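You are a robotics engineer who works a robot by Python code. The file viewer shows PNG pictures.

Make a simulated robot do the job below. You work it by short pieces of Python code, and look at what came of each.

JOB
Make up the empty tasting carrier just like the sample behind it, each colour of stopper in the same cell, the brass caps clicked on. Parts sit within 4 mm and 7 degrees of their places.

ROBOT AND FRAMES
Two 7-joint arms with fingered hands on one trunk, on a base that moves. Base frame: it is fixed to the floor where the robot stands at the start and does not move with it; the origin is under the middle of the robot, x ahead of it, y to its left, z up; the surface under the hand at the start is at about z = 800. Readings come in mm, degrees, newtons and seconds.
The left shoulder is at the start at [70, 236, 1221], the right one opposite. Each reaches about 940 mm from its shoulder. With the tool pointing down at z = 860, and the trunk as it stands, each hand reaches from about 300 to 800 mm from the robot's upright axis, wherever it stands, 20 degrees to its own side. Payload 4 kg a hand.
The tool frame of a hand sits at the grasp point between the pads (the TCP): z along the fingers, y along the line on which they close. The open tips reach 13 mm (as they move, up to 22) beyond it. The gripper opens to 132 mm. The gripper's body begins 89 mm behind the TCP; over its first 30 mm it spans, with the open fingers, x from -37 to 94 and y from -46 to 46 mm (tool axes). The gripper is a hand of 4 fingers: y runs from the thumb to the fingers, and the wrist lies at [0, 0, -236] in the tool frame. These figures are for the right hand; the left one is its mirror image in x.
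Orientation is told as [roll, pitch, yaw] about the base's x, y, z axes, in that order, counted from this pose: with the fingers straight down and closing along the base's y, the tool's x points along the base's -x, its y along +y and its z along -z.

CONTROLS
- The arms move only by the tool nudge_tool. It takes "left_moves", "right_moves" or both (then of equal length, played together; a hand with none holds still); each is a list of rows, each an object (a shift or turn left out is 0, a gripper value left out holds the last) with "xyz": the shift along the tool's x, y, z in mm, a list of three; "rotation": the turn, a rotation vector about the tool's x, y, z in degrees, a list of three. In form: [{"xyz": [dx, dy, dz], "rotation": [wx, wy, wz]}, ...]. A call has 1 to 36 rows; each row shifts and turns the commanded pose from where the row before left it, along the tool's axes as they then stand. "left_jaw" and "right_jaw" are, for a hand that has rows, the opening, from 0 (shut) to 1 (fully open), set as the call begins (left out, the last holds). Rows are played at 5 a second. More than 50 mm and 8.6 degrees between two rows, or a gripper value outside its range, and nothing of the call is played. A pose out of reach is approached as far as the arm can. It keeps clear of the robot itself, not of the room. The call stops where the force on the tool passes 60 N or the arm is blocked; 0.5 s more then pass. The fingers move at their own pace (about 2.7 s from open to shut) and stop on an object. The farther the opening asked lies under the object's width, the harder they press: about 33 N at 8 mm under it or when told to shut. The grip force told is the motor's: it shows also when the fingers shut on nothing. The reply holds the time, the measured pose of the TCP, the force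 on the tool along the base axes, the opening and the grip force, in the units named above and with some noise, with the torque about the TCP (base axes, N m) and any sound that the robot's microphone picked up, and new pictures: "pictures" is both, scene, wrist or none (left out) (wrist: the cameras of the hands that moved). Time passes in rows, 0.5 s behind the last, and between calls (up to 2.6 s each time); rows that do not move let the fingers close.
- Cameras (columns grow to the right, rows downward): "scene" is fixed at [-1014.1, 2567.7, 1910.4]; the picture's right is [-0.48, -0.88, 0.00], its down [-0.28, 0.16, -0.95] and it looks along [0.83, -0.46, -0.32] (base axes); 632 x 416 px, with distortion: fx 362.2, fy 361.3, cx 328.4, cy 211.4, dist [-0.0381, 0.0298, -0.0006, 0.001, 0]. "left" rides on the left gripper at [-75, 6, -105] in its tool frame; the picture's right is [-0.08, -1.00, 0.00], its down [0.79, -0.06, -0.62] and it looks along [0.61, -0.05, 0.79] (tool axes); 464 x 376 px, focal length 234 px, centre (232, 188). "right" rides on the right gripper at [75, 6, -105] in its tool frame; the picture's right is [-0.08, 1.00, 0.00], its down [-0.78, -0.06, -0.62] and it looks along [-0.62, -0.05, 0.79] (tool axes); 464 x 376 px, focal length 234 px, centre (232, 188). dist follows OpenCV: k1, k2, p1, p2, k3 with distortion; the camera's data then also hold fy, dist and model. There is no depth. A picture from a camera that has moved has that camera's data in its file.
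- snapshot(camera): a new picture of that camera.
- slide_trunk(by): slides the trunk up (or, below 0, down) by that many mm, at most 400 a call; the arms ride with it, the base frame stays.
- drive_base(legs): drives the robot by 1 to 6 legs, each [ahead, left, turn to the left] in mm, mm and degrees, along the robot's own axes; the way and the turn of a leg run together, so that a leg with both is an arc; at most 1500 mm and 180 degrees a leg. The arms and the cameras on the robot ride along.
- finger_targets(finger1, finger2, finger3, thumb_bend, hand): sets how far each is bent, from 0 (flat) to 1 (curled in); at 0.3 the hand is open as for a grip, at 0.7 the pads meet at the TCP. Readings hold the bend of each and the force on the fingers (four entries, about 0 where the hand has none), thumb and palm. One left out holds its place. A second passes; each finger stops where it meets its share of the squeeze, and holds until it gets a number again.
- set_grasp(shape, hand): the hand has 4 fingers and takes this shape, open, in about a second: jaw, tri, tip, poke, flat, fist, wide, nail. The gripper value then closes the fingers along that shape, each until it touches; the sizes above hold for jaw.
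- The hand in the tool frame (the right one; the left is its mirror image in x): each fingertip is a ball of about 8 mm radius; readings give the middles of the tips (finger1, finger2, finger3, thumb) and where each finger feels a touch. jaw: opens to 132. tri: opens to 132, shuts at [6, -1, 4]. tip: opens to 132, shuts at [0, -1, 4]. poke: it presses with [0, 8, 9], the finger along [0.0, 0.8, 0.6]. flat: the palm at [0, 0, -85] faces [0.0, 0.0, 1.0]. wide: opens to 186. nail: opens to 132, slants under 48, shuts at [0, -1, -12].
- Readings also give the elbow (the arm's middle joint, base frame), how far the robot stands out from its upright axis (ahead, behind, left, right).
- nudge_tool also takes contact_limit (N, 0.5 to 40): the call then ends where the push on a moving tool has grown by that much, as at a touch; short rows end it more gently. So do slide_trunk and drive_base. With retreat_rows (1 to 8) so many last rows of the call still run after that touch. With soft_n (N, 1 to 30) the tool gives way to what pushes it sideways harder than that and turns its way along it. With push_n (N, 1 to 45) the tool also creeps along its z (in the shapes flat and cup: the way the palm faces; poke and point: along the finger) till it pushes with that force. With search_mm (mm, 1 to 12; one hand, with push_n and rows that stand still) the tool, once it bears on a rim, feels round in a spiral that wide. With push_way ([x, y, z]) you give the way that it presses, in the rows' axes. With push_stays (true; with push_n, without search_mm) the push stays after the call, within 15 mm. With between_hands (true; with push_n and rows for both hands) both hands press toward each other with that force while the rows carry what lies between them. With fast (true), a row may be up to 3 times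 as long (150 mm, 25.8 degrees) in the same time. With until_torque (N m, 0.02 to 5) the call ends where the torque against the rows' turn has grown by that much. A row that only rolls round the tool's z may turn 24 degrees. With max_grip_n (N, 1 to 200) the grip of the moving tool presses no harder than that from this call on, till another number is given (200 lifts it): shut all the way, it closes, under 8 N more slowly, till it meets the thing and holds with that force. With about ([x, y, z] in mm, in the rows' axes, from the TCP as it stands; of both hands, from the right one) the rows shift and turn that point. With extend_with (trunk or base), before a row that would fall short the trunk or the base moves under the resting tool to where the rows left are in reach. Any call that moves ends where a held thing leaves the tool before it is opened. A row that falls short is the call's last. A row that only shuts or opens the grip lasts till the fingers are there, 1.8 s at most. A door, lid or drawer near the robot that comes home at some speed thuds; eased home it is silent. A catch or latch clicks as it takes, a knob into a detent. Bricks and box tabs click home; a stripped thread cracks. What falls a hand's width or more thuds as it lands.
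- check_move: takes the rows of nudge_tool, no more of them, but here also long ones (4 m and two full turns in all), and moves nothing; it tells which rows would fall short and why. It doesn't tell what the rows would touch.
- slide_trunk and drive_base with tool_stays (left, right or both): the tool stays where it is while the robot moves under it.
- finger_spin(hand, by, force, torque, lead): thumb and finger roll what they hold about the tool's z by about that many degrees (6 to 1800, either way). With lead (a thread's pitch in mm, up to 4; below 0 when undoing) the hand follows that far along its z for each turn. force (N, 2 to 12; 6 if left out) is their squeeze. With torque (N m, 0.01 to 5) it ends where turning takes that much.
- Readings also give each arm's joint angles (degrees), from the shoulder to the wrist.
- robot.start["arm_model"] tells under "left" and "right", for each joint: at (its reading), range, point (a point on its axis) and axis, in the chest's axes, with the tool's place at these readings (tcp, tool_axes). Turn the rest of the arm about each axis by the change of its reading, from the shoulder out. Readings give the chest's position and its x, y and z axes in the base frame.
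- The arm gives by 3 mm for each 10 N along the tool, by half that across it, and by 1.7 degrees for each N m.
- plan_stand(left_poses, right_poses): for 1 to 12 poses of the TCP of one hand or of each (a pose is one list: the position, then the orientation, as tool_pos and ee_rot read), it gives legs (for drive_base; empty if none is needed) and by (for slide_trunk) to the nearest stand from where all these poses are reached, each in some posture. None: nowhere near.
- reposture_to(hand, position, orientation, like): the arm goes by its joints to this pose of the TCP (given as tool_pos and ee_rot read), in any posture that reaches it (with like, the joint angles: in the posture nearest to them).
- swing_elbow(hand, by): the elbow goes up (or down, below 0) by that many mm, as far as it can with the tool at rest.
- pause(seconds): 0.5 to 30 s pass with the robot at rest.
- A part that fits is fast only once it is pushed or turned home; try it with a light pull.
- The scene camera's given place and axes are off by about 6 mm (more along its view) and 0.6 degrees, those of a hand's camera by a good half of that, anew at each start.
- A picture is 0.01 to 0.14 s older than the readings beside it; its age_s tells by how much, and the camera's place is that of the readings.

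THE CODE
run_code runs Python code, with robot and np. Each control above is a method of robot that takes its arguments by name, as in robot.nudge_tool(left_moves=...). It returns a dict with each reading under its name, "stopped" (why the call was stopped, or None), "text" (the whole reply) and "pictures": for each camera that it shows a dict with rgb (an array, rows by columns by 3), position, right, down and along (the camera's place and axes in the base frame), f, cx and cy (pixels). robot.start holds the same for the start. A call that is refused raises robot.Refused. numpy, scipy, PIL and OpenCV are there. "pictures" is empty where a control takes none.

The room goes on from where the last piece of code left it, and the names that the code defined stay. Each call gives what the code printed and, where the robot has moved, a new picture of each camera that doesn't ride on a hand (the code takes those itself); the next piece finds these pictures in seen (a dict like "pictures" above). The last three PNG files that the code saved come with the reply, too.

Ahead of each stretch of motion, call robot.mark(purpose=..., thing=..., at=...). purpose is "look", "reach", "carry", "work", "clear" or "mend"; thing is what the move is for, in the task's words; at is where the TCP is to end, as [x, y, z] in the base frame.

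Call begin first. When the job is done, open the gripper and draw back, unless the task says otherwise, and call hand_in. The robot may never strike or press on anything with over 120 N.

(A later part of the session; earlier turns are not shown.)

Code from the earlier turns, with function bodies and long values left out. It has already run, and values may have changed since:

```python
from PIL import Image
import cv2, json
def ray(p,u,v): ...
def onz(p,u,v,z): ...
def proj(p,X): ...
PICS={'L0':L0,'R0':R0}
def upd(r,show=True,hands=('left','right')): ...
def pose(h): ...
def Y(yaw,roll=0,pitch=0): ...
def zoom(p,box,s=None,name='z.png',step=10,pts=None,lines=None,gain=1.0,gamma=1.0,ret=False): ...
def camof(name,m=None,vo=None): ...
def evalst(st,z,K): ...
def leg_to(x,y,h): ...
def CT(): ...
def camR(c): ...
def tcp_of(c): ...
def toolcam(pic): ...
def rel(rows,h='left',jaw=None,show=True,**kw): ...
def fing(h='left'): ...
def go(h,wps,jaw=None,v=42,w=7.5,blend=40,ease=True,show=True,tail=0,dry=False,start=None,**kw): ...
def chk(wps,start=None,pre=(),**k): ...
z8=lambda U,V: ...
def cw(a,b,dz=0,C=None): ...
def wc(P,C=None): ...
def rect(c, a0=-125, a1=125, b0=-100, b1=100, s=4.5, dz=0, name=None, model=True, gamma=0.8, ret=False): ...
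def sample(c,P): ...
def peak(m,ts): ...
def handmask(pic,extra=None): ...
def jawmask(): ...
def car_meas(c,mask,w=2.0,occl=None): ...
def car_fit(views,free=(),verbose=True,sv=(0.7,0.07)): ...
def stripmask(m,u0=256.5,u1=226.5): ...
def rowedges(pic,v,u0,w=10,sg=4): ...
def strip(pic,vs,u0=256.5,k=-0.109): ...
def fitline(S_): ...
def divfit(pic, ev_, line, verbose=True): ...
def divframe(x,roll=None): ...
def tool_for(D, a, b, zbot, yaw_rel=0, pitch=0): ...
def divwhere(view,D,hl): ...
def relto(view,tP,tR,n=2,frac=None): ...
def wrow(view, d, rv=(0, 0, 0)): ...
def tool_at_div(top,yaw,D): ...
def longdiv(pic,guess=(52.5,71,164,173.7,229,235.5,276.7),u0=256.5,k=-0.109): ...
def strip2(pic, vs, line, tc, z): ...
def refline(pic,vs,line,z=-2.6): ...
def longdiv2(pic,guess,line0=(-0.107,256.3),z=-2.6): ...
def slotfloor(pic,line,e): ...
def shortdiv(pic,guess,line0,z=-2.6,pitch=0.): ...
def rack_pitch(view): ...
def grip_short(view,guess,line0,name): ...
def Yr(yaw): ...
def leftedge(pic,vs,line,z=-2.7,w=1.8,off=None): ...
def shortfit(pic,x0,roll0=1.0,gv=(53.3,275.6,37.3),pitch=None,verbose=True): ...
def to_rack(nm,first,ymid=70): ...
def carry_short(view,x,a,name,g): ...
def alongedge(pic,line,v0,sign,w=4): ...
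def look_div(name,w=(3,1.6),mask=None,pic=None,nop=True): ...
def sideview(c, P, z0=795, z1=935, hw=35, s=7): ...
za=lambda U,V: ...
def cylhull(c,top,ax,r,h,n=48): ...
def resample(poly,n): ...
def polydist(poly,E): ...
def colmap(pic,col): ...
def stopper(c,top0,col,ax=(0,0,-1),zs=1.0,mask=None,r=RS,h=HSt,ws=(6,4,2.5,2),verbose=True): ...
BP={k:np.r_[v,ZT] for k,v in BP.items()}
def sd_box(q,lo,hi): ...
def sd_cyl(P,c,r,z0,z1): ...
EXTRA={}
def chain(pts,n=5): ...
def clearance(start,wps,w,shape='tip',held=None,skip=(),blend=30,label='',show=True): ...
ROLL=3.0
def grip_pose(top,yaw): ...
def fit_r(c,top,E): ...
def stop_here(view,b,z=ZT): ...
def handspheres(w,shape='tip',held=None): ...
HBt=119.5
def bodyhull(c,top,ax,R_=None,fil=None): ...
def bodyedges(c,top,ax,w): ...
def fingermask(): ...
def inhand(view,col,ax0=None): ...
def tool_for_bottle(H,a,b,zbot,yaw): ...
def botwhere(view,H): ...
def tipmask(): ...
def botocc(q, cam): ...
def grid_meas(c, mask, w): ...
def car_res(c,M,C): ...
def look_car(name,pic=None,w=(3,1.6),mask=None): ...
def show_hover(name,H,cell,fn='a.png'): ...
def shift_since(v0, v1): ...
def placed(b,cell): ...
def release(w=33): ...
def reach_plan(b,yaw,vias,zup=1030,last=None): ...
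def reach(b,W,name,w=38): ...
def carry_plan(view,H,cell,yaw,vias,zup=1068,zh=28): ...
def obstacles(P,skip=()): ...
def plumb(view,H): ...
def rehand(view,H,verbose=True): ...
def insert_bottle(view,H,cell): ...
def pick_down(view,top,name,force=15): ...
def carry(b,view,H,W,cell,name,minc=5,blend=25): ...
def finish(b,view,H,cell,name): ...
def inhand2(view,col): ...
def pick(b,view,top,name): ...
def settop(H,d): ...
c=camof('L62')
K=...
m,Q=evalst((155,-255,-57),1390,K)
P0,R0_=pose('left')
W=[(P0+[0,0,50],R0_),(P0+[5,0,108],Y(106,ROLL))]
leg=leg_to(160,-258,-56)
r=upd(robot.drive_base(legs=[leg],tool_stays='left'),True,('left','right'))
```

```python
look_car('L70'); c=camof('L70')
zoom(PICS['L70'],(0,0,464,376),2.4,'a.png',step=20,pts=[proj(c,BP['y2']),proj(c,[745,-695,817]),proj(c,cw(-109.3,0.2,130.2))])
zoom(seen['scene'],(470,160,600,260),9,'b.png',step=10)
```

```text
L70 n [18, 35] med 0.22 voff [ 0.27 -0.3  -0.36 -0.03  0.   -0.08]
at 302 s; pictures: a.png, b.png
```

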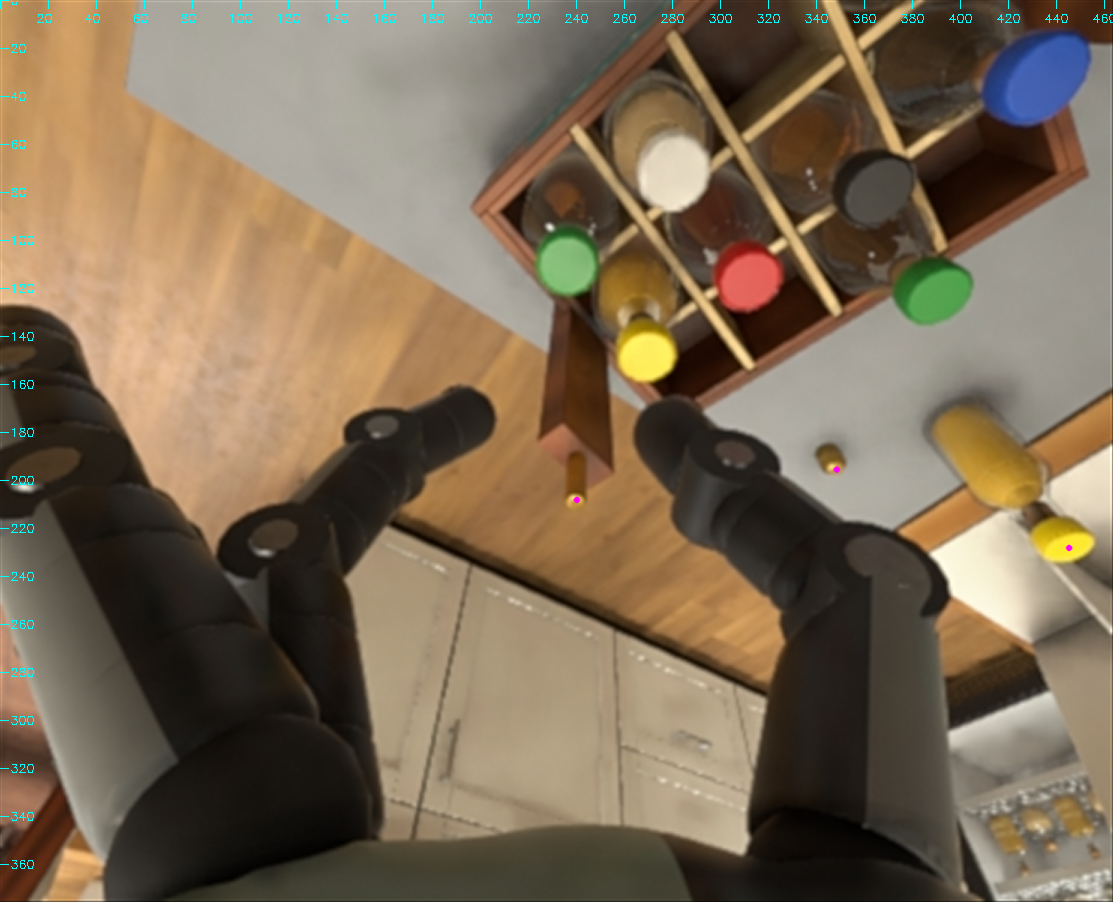

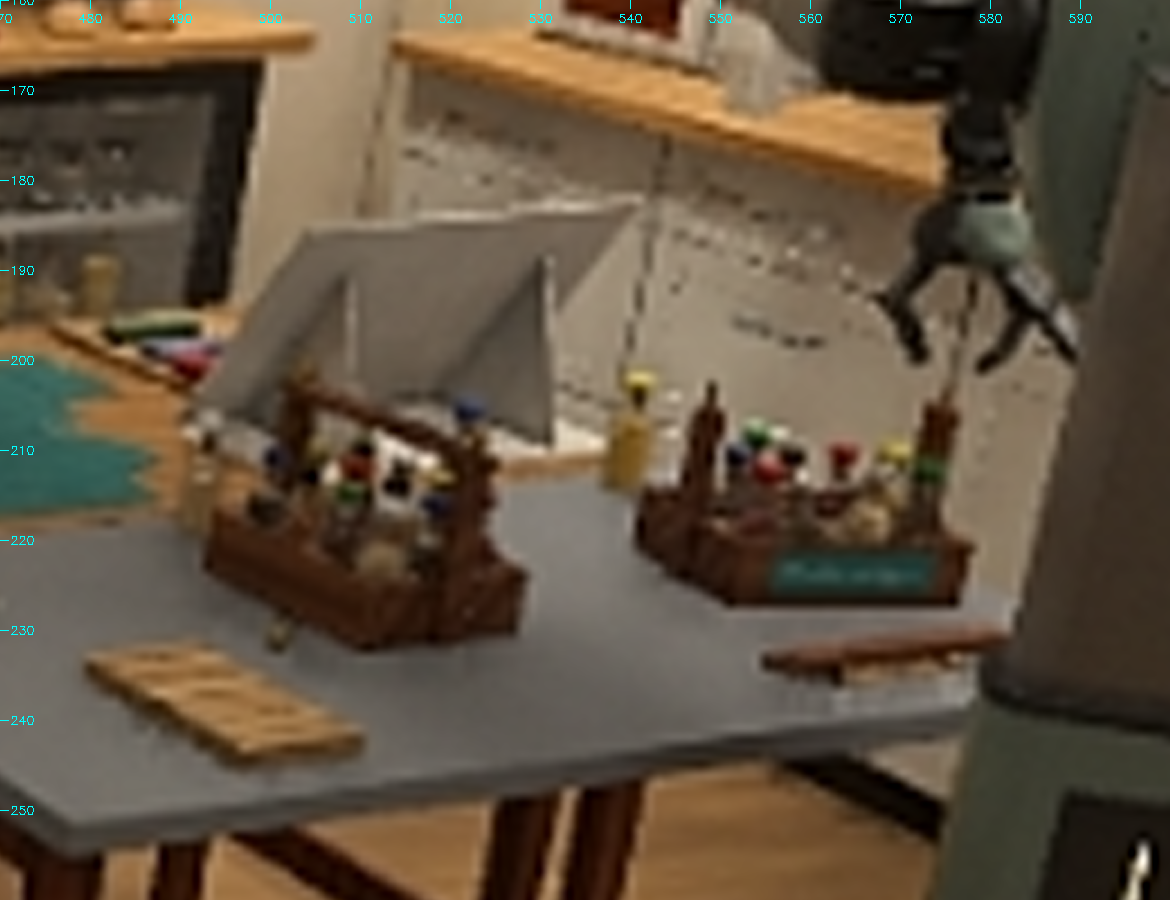

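```python
import types
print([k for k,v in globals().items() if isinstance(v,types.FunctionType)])
s=seen['scene'];Km=np.array([[362.2,0,328.4-.5],[0,361.3,211.4-.5],[0,0,1]]);Dd=np.array([-0.0381,0.0298,-0.0006,0.001,0])
Rs=np.array([s['right'],s['down'],s['along']],float).T
def sray_(u,v):
    x=cv2.undistortPoints(np.array([[[u,v]]],float),Km,Dd)[0,0];return np.array(s['position'],float),Rs@np.r_[x,1]
def sproj_(X):
    return cv2.projectPoints(((np.array(X,float)-s['position'])@Rs).reshape(-1,1,3),np.zeros(3),np.zeros(3),Km,Dd)[0][:,0]
off=np.array([541,202.0])-sproj_([805.8,-635.8,918])[0];print('off',off, np.array([549,202.5])-sproj_(cw(109.9,.2,130))[0])
c=camof('L70')
print('back edge',onz(c,375,220,802).round(),onz(c,463,164,802).round(),'plate',onz(c,388,230,805).round(),onz(c,463,180,805).round(),onz(c,430,267,805).round())
o,d1=ray(c,431,268);_,d2=ray(c,453,370);n=np.cross(d1,d2)
for uv in [(541,182),(532.5,193.5)]:
    so,sd=sray_(*(np.array(uv)-off));X=so+sd*((o-so)@n)/(sd@n);print(uv,X.round())
    if uv[0]==541:Xt=X
so,sd=sray_(*(np.array([504,186])-off));print('left top',(so+sd*(Xt[2]-so[2])/sd[2]).round())
```

```text
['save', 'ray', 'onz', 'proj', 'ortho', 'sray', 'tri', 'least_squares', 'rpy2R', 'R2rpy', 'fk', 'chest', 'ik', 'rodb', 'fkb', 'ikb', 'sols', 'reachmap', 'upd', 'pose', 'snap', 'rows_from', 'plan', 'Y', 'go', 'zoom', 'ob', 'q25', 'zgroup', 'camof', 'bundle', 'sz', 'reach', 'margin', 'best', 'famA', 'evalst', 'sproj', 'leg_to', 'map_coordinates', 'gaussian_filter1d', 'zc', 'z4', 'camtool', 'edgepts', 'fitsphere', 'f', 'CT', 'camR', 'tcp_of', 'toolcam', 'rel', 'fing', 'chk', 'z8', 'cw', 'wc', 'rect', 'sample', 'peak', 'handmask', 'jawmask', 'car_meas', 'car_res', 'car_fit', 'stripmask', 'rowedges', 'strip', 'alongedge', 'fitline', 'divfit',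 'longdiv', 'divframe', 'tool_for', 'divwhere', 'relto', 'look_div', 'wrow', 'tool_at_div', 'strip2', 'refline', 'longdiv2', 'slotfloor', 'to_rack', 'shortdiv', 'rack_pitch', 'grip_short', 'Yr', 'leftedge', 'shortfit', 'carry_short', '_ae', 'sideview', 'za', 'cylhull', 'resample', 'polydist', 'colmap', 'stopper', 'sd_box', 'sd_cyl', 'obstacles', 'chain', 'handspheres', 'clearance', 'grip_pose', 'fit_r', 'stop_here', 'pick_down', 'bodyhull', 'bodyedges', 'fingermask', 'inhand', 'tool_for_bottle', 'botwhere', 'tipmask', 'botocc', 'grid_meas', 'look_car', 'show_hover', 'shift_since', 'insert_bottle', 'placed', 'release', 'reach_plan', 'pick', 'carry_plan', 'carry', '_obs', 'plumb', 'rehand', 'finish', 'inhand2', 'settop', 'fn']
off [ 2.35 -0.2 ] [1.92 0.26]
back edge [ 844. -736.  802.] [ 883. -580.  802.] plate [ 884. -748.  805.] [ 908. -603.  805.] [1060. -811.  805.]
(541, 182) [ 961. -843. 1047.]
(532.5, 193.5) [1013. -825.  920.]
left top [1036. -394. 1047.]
at 302 s; pictures: none, as the robot has not moved
```

```python
def easel(P):
    e=np.array([75,449,0.])/np.hypot(75,449);n=np.array([e[1],-e[0],0]);q=np.stack([(P-[961,-843,0])@e,(P-[961,-843,0])@n,P[...,2]],-1)
    return sd_box(q,(-20,-40,800),(490,200,1060))
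EXTRA['easel']=easel
P0,R0_=pose('left');gP,gR=grip_pose(BP['y2'],100)
W=[(np.array([690,-612,1030.]),Y(103,ROLL)),(gP+[-15,3,62],gR),(gP+[0,0,28],gR)]
assert clearance((P0,R0_),W,38)>5
top=reach('y2',W,'L71')
```

```text
clearance {}
t 304.7 stopped None base [161.2, -259.7, -56.1] chest [161.4, -263.8, 1390.7]
left pos [804.8, -636.2, 948.2] rot [2.9, -0.1, 100.3] F [-0.9, 0.2, -0.3] T [-0.01, -0.05, -0.04] w 37.5 gf 0.1 q [88.9, 22.4, -127.4, 43.4, -60.9, 28.5, 4.5]
  >> left joints allow a turn about the tool's z of: [190.0, -210.0]
stopper [ 806.72 -635.6   921.5 ] n 70 med res 0.26 mean -0.02
in tool [-0.77 -2.31 25.39] moved [ 0.92  0.2  -0.  ]
at 305 s; pictures: scene, a.png
```

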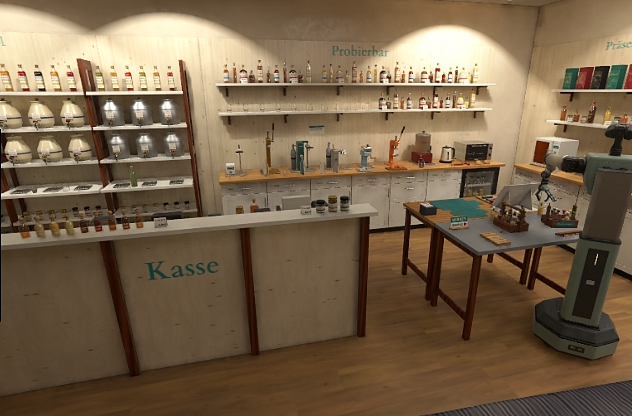

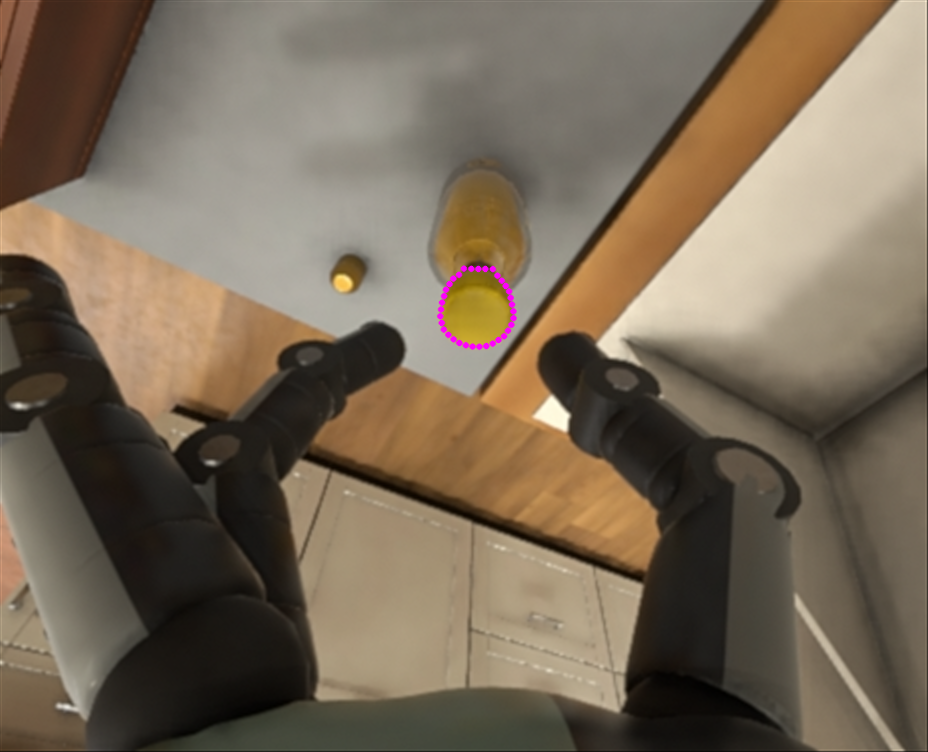

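```python
H=pick('y2','L71',top,'L72'); P0,R0_=tcp_of(camof('L72')); cell=(25.2,-50.35)
tP,tR=tool_for_bottle(H,*cell,30,106); print(tP)
W=[(P0+[0,0,40],R0_),(P0+[-30,12,110],R0_),(np.array([690,-580,1070.]),tR),(np.r_[tP[:2],1072],tR),(tP,tR)]
clearance((P0,R0_),W,24,held='bottle',skip=('table',),blend=20); go('left',W,dry=True,start=(P0,R0_),blend=20)
e=tool_for_bottle(H,*cell,-56,106); clearance((tP,tR),[e],34,skip=())
```

```text
down [-0.77 -1.84 27.39 -0.16  0.03  0.  ]
t 308.7 stopped None base [161.2, -259.7, -56.1] chest [161.7, -263.9, 1390.6]
left pos [804.5, -634.4, 920.8] rot [2.9, -0.1, 100.3] F [-0.2, 0.8, 0.3] T [-0.01, 0.02, 0.03] w 16.4 gf 15.0 q [85.5, 20.9, -128.0, 39.7, -58.7, 29.1, 4.2]
  >> left joints allow a turn about the tool's z of: [190.0, -190.0]
L72 outline shift [ 0.25 -0.5 ] dr 0.5 score 0.56 at 0 0.55
L72 top [ 0.79 -1.54 -1.99]
[ 542.01 -498.2  1012.73]
 clearance {}
13 ['every row is in reach', 'left fingertips at the last pose, as now bent (base frame): [[454.0, -497.0, 1017.0], [529.0, -501.0, 1009.0], [467.0, -542.0, 1017.0], [560.0, -492.0, 1010.0]]']
 clearance {'in_r1': (12.2, 1.0, [0.0, -31.0, -6.0])}
at 309 s; pictures: scene
```

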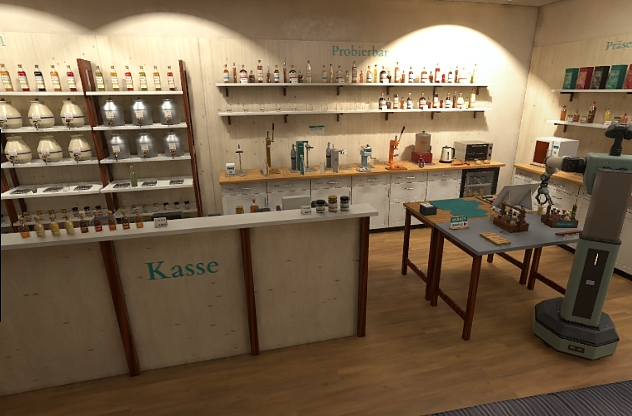

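```python
H2=carry('y2','L72',H,W,cell,'L73',blend=20)
```

```text
clearance {}
t 312.8 stopped None base [161.2, -259.7, -56.1] chest [161.5, -262.9, 1391.6]
left pos [541.7, -495.1, 1013.9] rot [3.1, -0.2, 105.4] F [-0.1, 0.1, -2.5] T [-0.03, 0.0, 0.02] w 16.4 gf 15.7 q [99.9, 43.9, -115.6, 124.2, -67.9, -2.7, 59.4]
  >> left joints allow a turn about the tool's z of: [230.0, -110.0]
L73 n [21, 18] med 0.09 voff [-0.8   1.76 -0.37 -0.02 -0.   -0.  ]
shift body/stopper (du,dv,score) [(2.3, -1.6, 0.72), (0.9, -0.7, 0.37)]
L72 outline shift [0.25 0.  ] dr 0.5 score 0.56 at 0 0.55
L73 outline shift [ 2.75 -3.5 ] dr -0.25 score 0.39 at 0 0.33
bottle top [ 26.65 -50.77 150.67] bottom [ 27.11 -46.95  31.23]
at 313 s; pictures: scene, a.png
```

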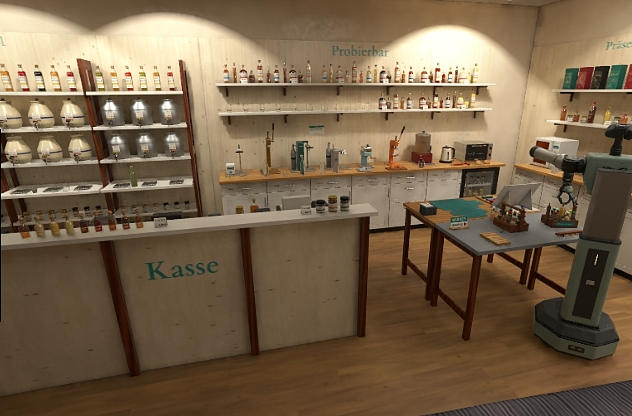

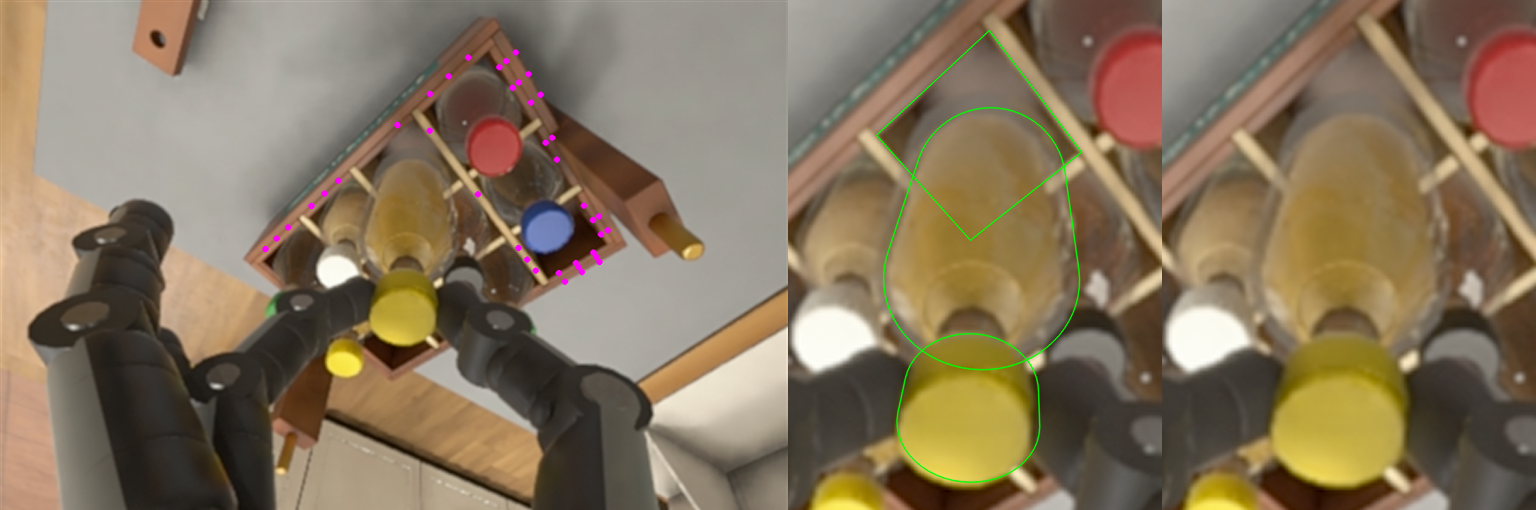

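```python
tc=toolcam(PICS['L73']);bx=(195,80,290,180)
cl=lambda q:np.r_[q,q[:1]]
ims=[zoom(PICS['L72'],bx,5.5,step=0,ret=True,gamma=.8),zoom(PICS['L73'],bx,5.5,step=0,ret=True,gamma=.8),zoom(PICS['L73'],bx,5.5,step=0,ret=True,gamma=.8,lines=[cl(bodyhull(tc,*H))])]
ims2=[zoom(PICS['L72'],bx,5.5,step=0,ret=True,gamma=.8,lines=[cl(bodyhull(tc,*H))]),zoom(PICS['L73'],bx,5.5,step=0,ret=True,gamma=.8,lines=[cl(bodyhull(tc,*H2))]),zoom(PICS['L64'],bx,5.5,step=0,ret=True,gamma=.8)]
Image.fromarray(np.vstack([np.hstack(ims),np.hstack(ims2)])).save('a.png'); botwhere('L73',H)
```

```text
bottle top [ 26.65 -50.77 150.67] bottom [ 26.62 -51.36  31.17]
at 313 s; pictures: a.png
```

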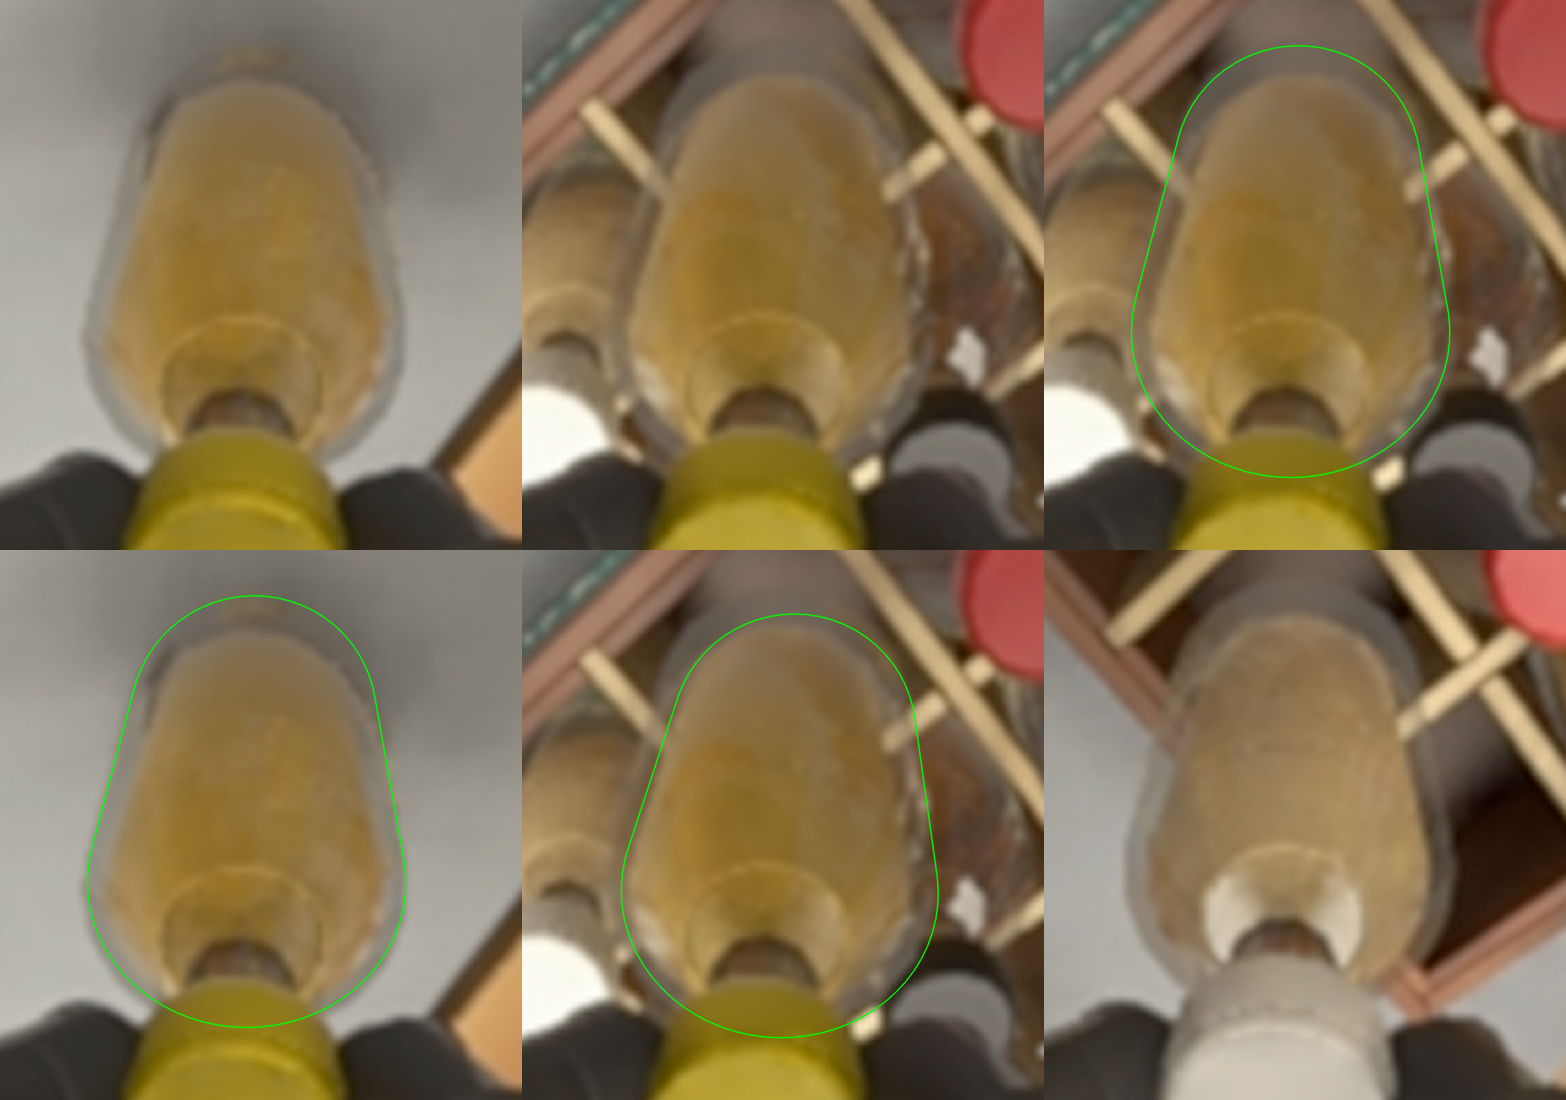

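```python
def adj(H,dx,dy):
    a=H[1]*HBt+[dx,dy,0];return H[0],a/np.linalg.norm(a)
H2=adj(H,-0.7,-0.7); finish('y2','L73',H2,cell,'L74')
```

```text
bottle top [ 26.65 -50.77 150.67] bottom [ 27.6  -51.35  31.18]
stopped in row 23  of 23 F [0.7, -0.3, -0.8] bottom now at -55.3
L74 n [16, 6] med 0.1 voff [-0.39  0.18  0.25 -0.    0.   -0.  ]
bottle top [ 24.88 -49.59  65.52] bottom [ 24.61 -49.11 -53.98]
at 318 s; pictures: scene, a.png
```

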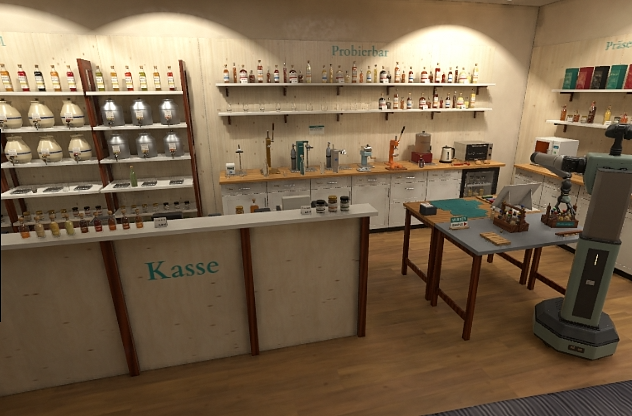

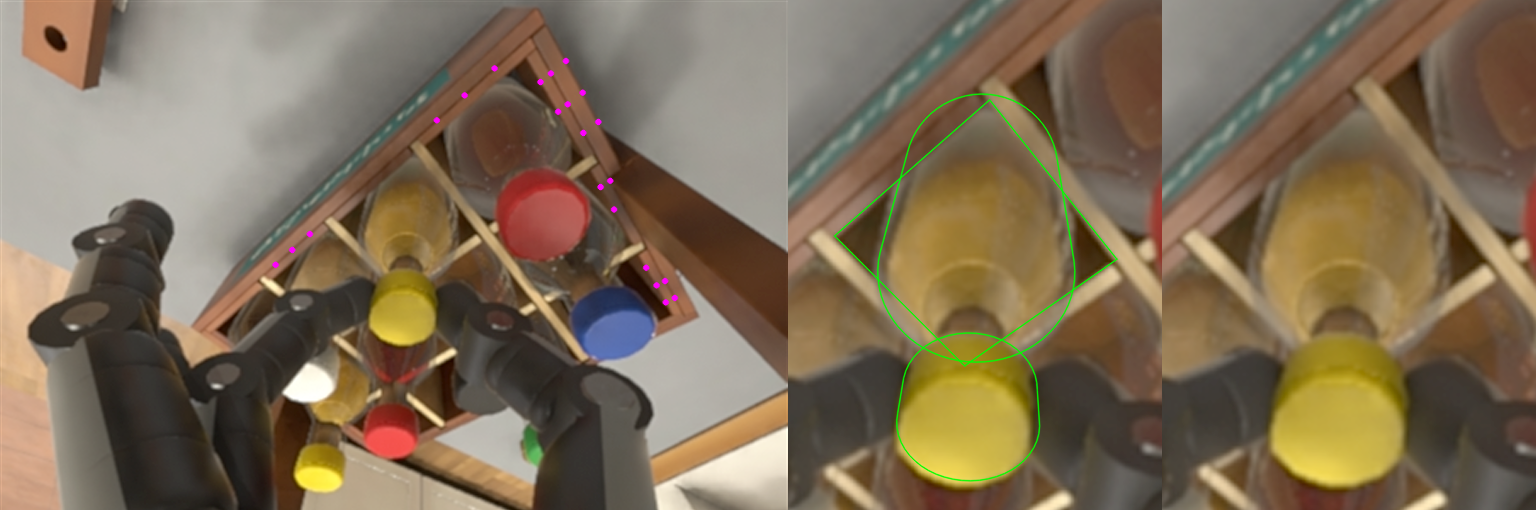

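```python
P0,R0_=pose('left');gP,gR=grip_pose(BP['b2'],150)
W=[(P0+[0,0,50],R0_),(P0+[25,-8,100],Y(110,ROLL)),(np.array([700,-480,1030.]),Y(132,ROLL)),(gP+[-20,-10,62],gR),(gP+[0,0,28],gR)]
assert clearance((P0,R0_),W,38,skip=('in_y2',))>5
go('left',W,dry=True)
release(); top=reach('b2',W,'L75')
```

```text
clearance {'in_r1': (13.4, 0.0, [0.0, -33.0, -6.0])}
12 ['every row is in reach', 'left fingertips at the last pose, as now bent (base frame): [[777.0, -459.0, 949.0], [829.0, -415.0, 943.0], [812.0, -490.0, 953.0], [845.0, -388.0, 944.0]]']
open 32.6 [[-23.3, 101.4, -10.5], [0.2, 25.5, 6.3], [23.2, 98.1, -8.1], [-0.4, -26.4, 2.5]]
t 323.3 stopped None base [161.2, -259.7, -56.1] chest [160.8, -262.2, 1388.5]
left pos [835.7, -404.7, 948.7] rot [3.4, -0.1, 150.0] F [-0.2, -0.1, -0.4] T [-0.01, 0.0, -0.01] w 36.6 gf 0.1 q [97.0, 65.6, -124.2, 87.2, -59.7, 6.4, 48.1]
  >> left joints allow a turn about the tool's z of: [220.0, -130.0]
stopper [ 836.85 -403.43  921.5 ] n 70 med res 0.27 mean -0.19
in tool [ 1.77 -2.46 26.28] moved [ 0.41  0.77 -0.  ]
at 323 s; pictures: scene, a.png
```

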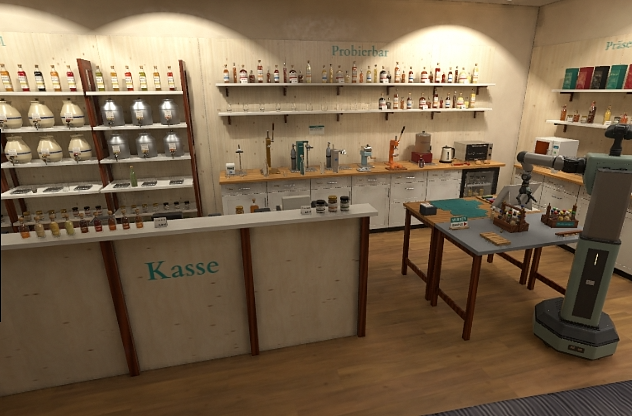

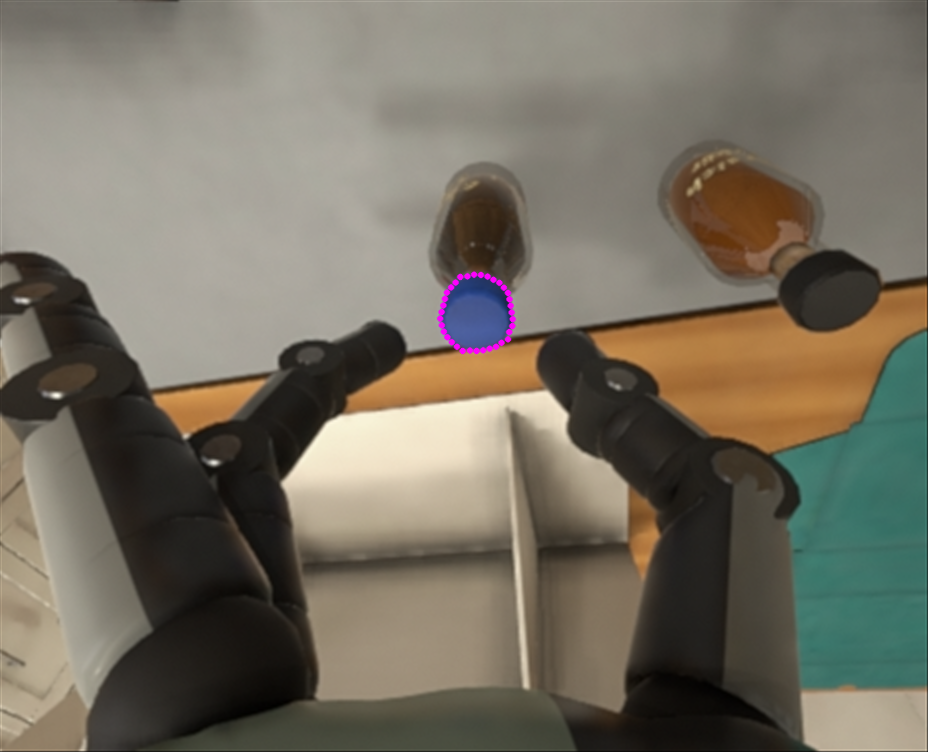

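```python
H=pick('b2','L75',top,'L76'); P0,R0_=tcp_of(camof('L76')); cell=(-75.55,50.35)
tP,tR=tool_for_bottle(H,*cell,30,196); print(tP)
W=[(P0+[0,0,40],R0_),(P0+[-50,-70,90],Y(165,ROLL)),(cw(-55,115,0)*[1,1,0]+[0,0,1024],tR),(tP+[0,0,8],tR),(tP,tR)]
clearance((P0,R0_),W,24,held='bottle',skip=('table',),blend=25); go('left',W,dry=True,start=(P0,R0_),blend=25)
e=tool_for_bottle(H,*cell,-56,196); clearance((tP,tR),[e],34,skip=())
```

```text
down [ 1.76 -1.88 28.29  0.38  0.02  0.  ]
t 326.6 stopped None base [161.2, -259.7, -56.1] chest [161.0, -262.4, 1388.4]
left pos [836.8, -406.0, 918.5] rot [3.0, -0.1, 150.0] F [-0.4, -0.4, 1.2] T [0.01, 0.0, 0.01] w 16.9 gf 15.1 q [92.7, 63.4, -124.2, 84.2, -56.2, 6.2, 47.9]
  >> left joints allow a turn about the tool's z of: [220.0, -130.0]
L76 outline shift [ 1.   -0.25] dr 0.5 score 0.81 at 0 0.79
L76 top [ 0.15 -1.04 -1.92]
[ 583.34 -636.55 1012.78]
 clearance {}
12 ['every row is in reach', 'left fingertips at the last pose, as now bent (base frame): [[588.0, -729.0, 1019.0], [589.0, -650.0, 1008.0], [632.0, -717.0, 1020.0], [580.0, -619.0, 1008.0]]']
 clearance {'in_y1': (12.6, 1.0, [0.0, -31.0, -6.0])}
at 327 s; pictures: scene
```

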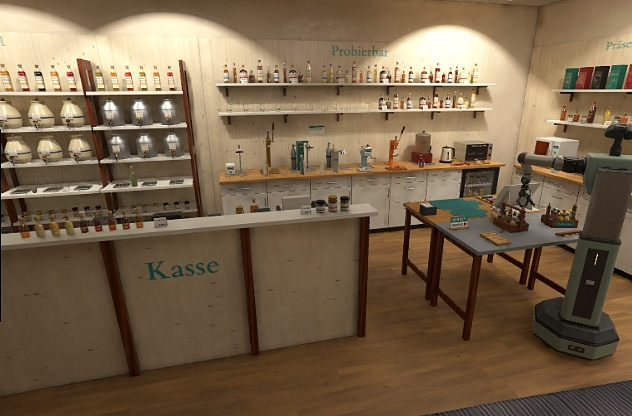

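```python
W=[(P0+[0,0,40],R0_),(P0+[-50,-70,90],Y(165,ROLL)),(cw(-55,115,0)*[1,1,0]+[0,0,1024],tR),(tP,tR)]
H2=carry('b2','L76',H,W,cell,'L77',blend=25)
```

```text
clearance {}
t 330.6 stopped None base [161.2, -259.7, -56.1] chest [160.5, -263.0, 1386.1]
left pos [585.1, -636.7, 1014.1] rot [2.9, 0.3, -163.9] F [-1.0, -0.2, -3.0] T [0.02, 0.04, 0.03] w 16.6 gf 15.2 q [96.3, 28.7, -110.1, 95.5, -70.6, 1.4, 138.7]
  >> left joints allow a turn about the tool's z of: [320.0, -40.0]
L77 n [5, 21] med 0.13 voff [-0.18  0.39 -0.26 -0.02  0.02 -0.02]
shift body/stopper (du,dv,score) [(0.9, -0.2, 0.73), (0.4, -0.0, 0.82)]
L76 outline shift [0.75 0.  ] dr 0.75 score 0.82 at 0 0.81
L77 outline shift [ 0.5  -1.25] dr 1.0 score 0.65 at 0 0.52
bottle top [-74.33  51.27 148.42] bottom [-72.87  51.55  28.93]
at 331 s; pictures: scene, a.png
```

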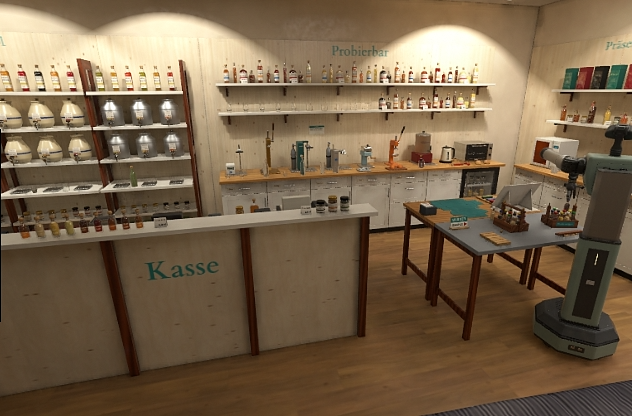

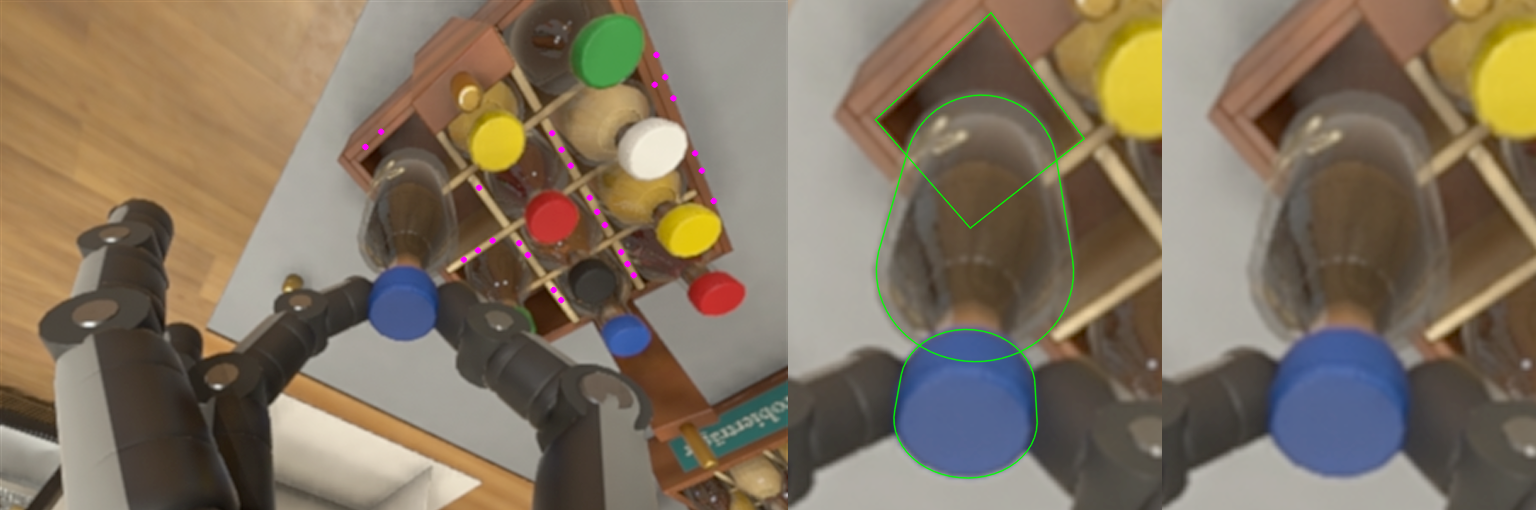

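```python
finish('b2','L77',H2,cell,'L78')
```

```text
bottle top [-74.33  51.27 148.42] bottom [-72.87  51.55  28.93]
stopped in row 23  of 23 F [0.2, -0.1, -0.7] bottom now at -54.3
L78 n [0, 6] med 0.08 voff [-0.44  0.85 -0.43 -0.01  0.   -0.01]
bottle top [-74.78  50.24  64.48] bottom [-74.97  50.01 -55.02]
at 336 s; pictures: scene, a.png
```

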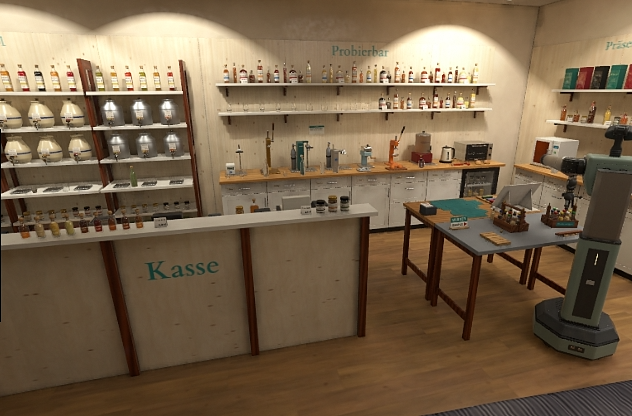

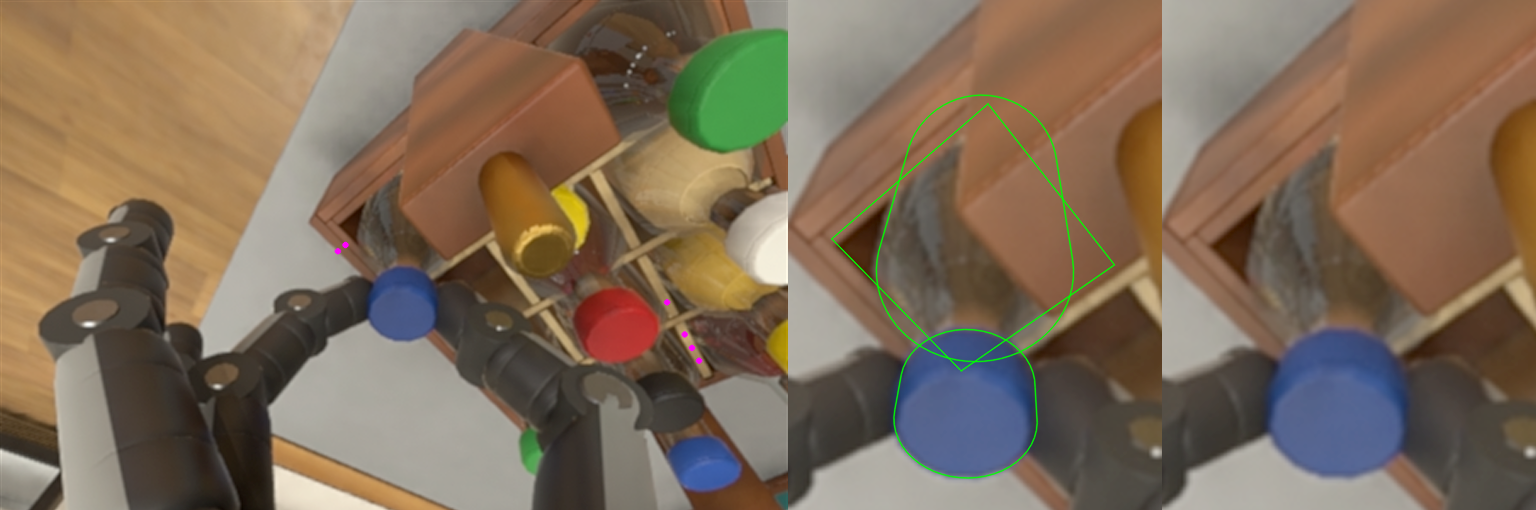

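```python
P0,R0_=pose('left');gP,gR=grip_pose(BP['k2'],175)
W=[(P0+[0,0,45],R0_),(P0+[45,10,75],R0_),(np.array([770,-470,1000.]),Y(184,ROLL)),(gP+[-15,-25,62],gR),(gP+[0,0,28],gR)]
assert clearance((P0,R0_),W,38,skip=('in_b2',))>5
go('left',W,dry=True)
release(); top=reach('k2',W,'L79')
```

```text
clearance {'in_r2': (13.6, 0.0, [0.0, -38.0, -15.0]), 'in_y1': (13.2, 0.0, [0.0, -31.0, -1.0])}
14 ['every row is in reach', 'left fingertips at the last pose, as now bent (base frame): [[843.0, -375.0, 946.0], [871.0, -314.0, 942.0], [889.0, -380.0, 946.0], [874.0, -281.0, 942.0]]']
open 33.3 [[-22.8, 101.5, -10.7], [0.3, 24.7, 5.9], [22.5, 102.5, -10.9], [-0.7, -27.1, 2.9]]
t 342.0 stopped None base [161.2, -259.7, -56.1] chest [161.2, -260.5, 1387.2]
left pos [872.2, -300.8, 947.4] rot [2.9, -0.4, 175.2] F [-0.7, 0.0, -0.2] T [0.0, 0.02, -0.02] w 37.0 gf 0.1 q [101.0, 78.6, -127.4, 87.2, -61.2, 5.2, 60.2]
  >> left joints allow a turn about the tool's z of: [230.0, -110.0]
stopper [ 873.55 -300.72  921.5 ] n 70 med res 0.18 mean -0.17
in tool [ 2.45 -2.8  25.13] moved [-0.07 -1.25  0.  ]
at 342 s; pictures: scene, a.png
```

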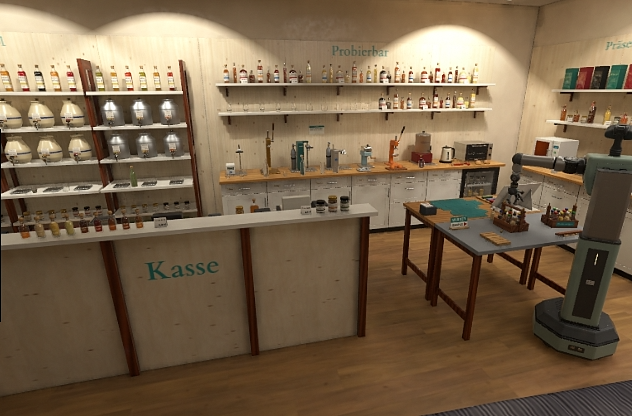

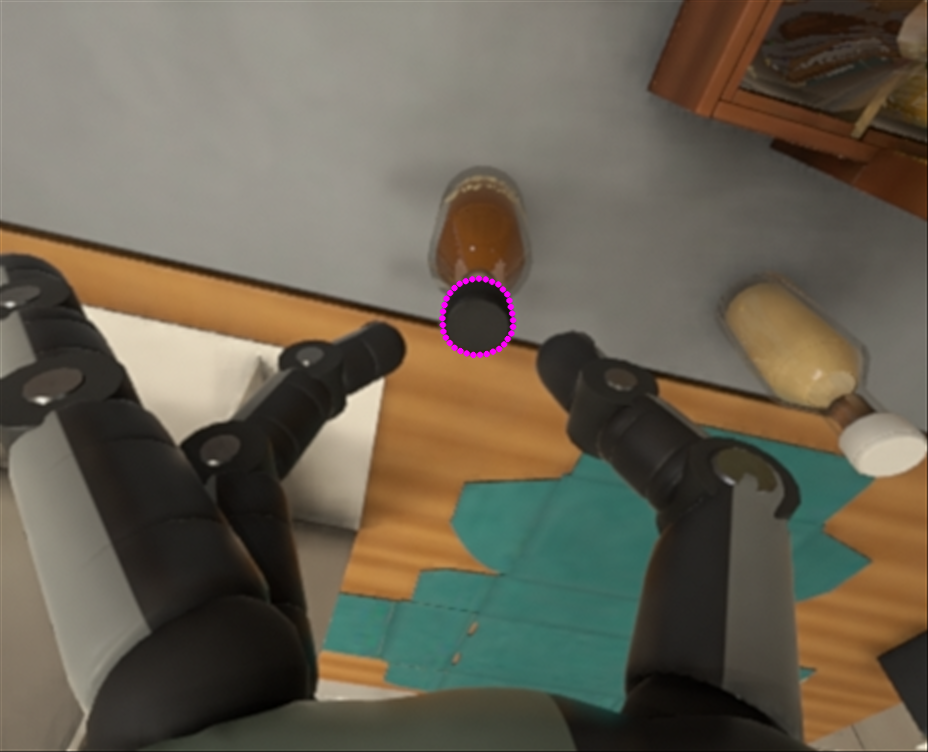

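```python
H=pick('k2','L79',top,'L80'); P0,R0_=tcp_of(camof('L80')); cell=(-25.2,50.35)
tP,tR=tool_for_bottle(H,*cell,30,196); print(tP)
W=[(P0+[0,0,40],R0_),(P0+[-50,-80,90],Y(182,ROLL)),(cw(-20,125,0)*[1,1,0]+[0,0,1024],tR),(tP,tR)]
e=tool_for_bottle(H,*cell,-56,196); assert clearance((tP,tR),[e],34,skip=())>5
H2=carry('k2','L80',H,W,cell,'L81',blend=25)
```

```text
down [ 2.34 -2.3  27.14  0.    0.5   0.03]
t 345.7 stopped None base [161.2, -259.7, -56.1] chest [162.8, -260.9, 1382.1]
left pos [874.4, -300.5, 919.6] rot [2.8, 0.5, 175.3] F [0.1, -0.3, -0.2] T [-0.02, -0.01, 0.01] w 16.8 gf 14.5 q [97.1, 77.3, -127.6, 85.9, -56.7, 4.5, 60.6]
  >> left joints allow a turn about the tool's z of: [230.0, -110.0]
L80 outline shift [0.5 0.5] dr 0.75 score 0.72 at 0 0.7
L80 top [-0.3  -0.61 -2.04]
[ 608.04 -591.94 1012.63]
 clearance {}
 clearance {}
t 350.3 stopped None base [161.2, -259.7, -56.1] chest [161.7, -262.7, 1387.8]
left pos [608.9, -592.2, 1013.2] rot [2.7, 0.2, -164.6] F [0.4, 0.4, -3.4] T [-0.03, -0.03, -0.02] w 16.2 gf 14.8 q [95.4, 37.0, -108.5, 102.2, -72.4, -1.2, 136.0]
  >> left joints allow a turn about the tool's z of: [320.0, -40.0]
L81 n [12, 22] med 0.12 voff [-1.3   1.17  0.25 -0.03  0.01 -0.02]
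shift body/stopper (du,dv,score) [(0.8, 0.7, 0.81), (0.2, -0.1, 0.95)]
L80 outline shift [0. 0.] dr 0.75 score 0.72 at 0 0.72
L81 outline shift [ 0.25 -1.  ] dr 0.75 score 0.65 at 0 0.57
bottle top [-24.89  50.87 151.39] bottom [-24.46  50.1   31.9 ]
at 350 s; pictures: scene, a.png
```

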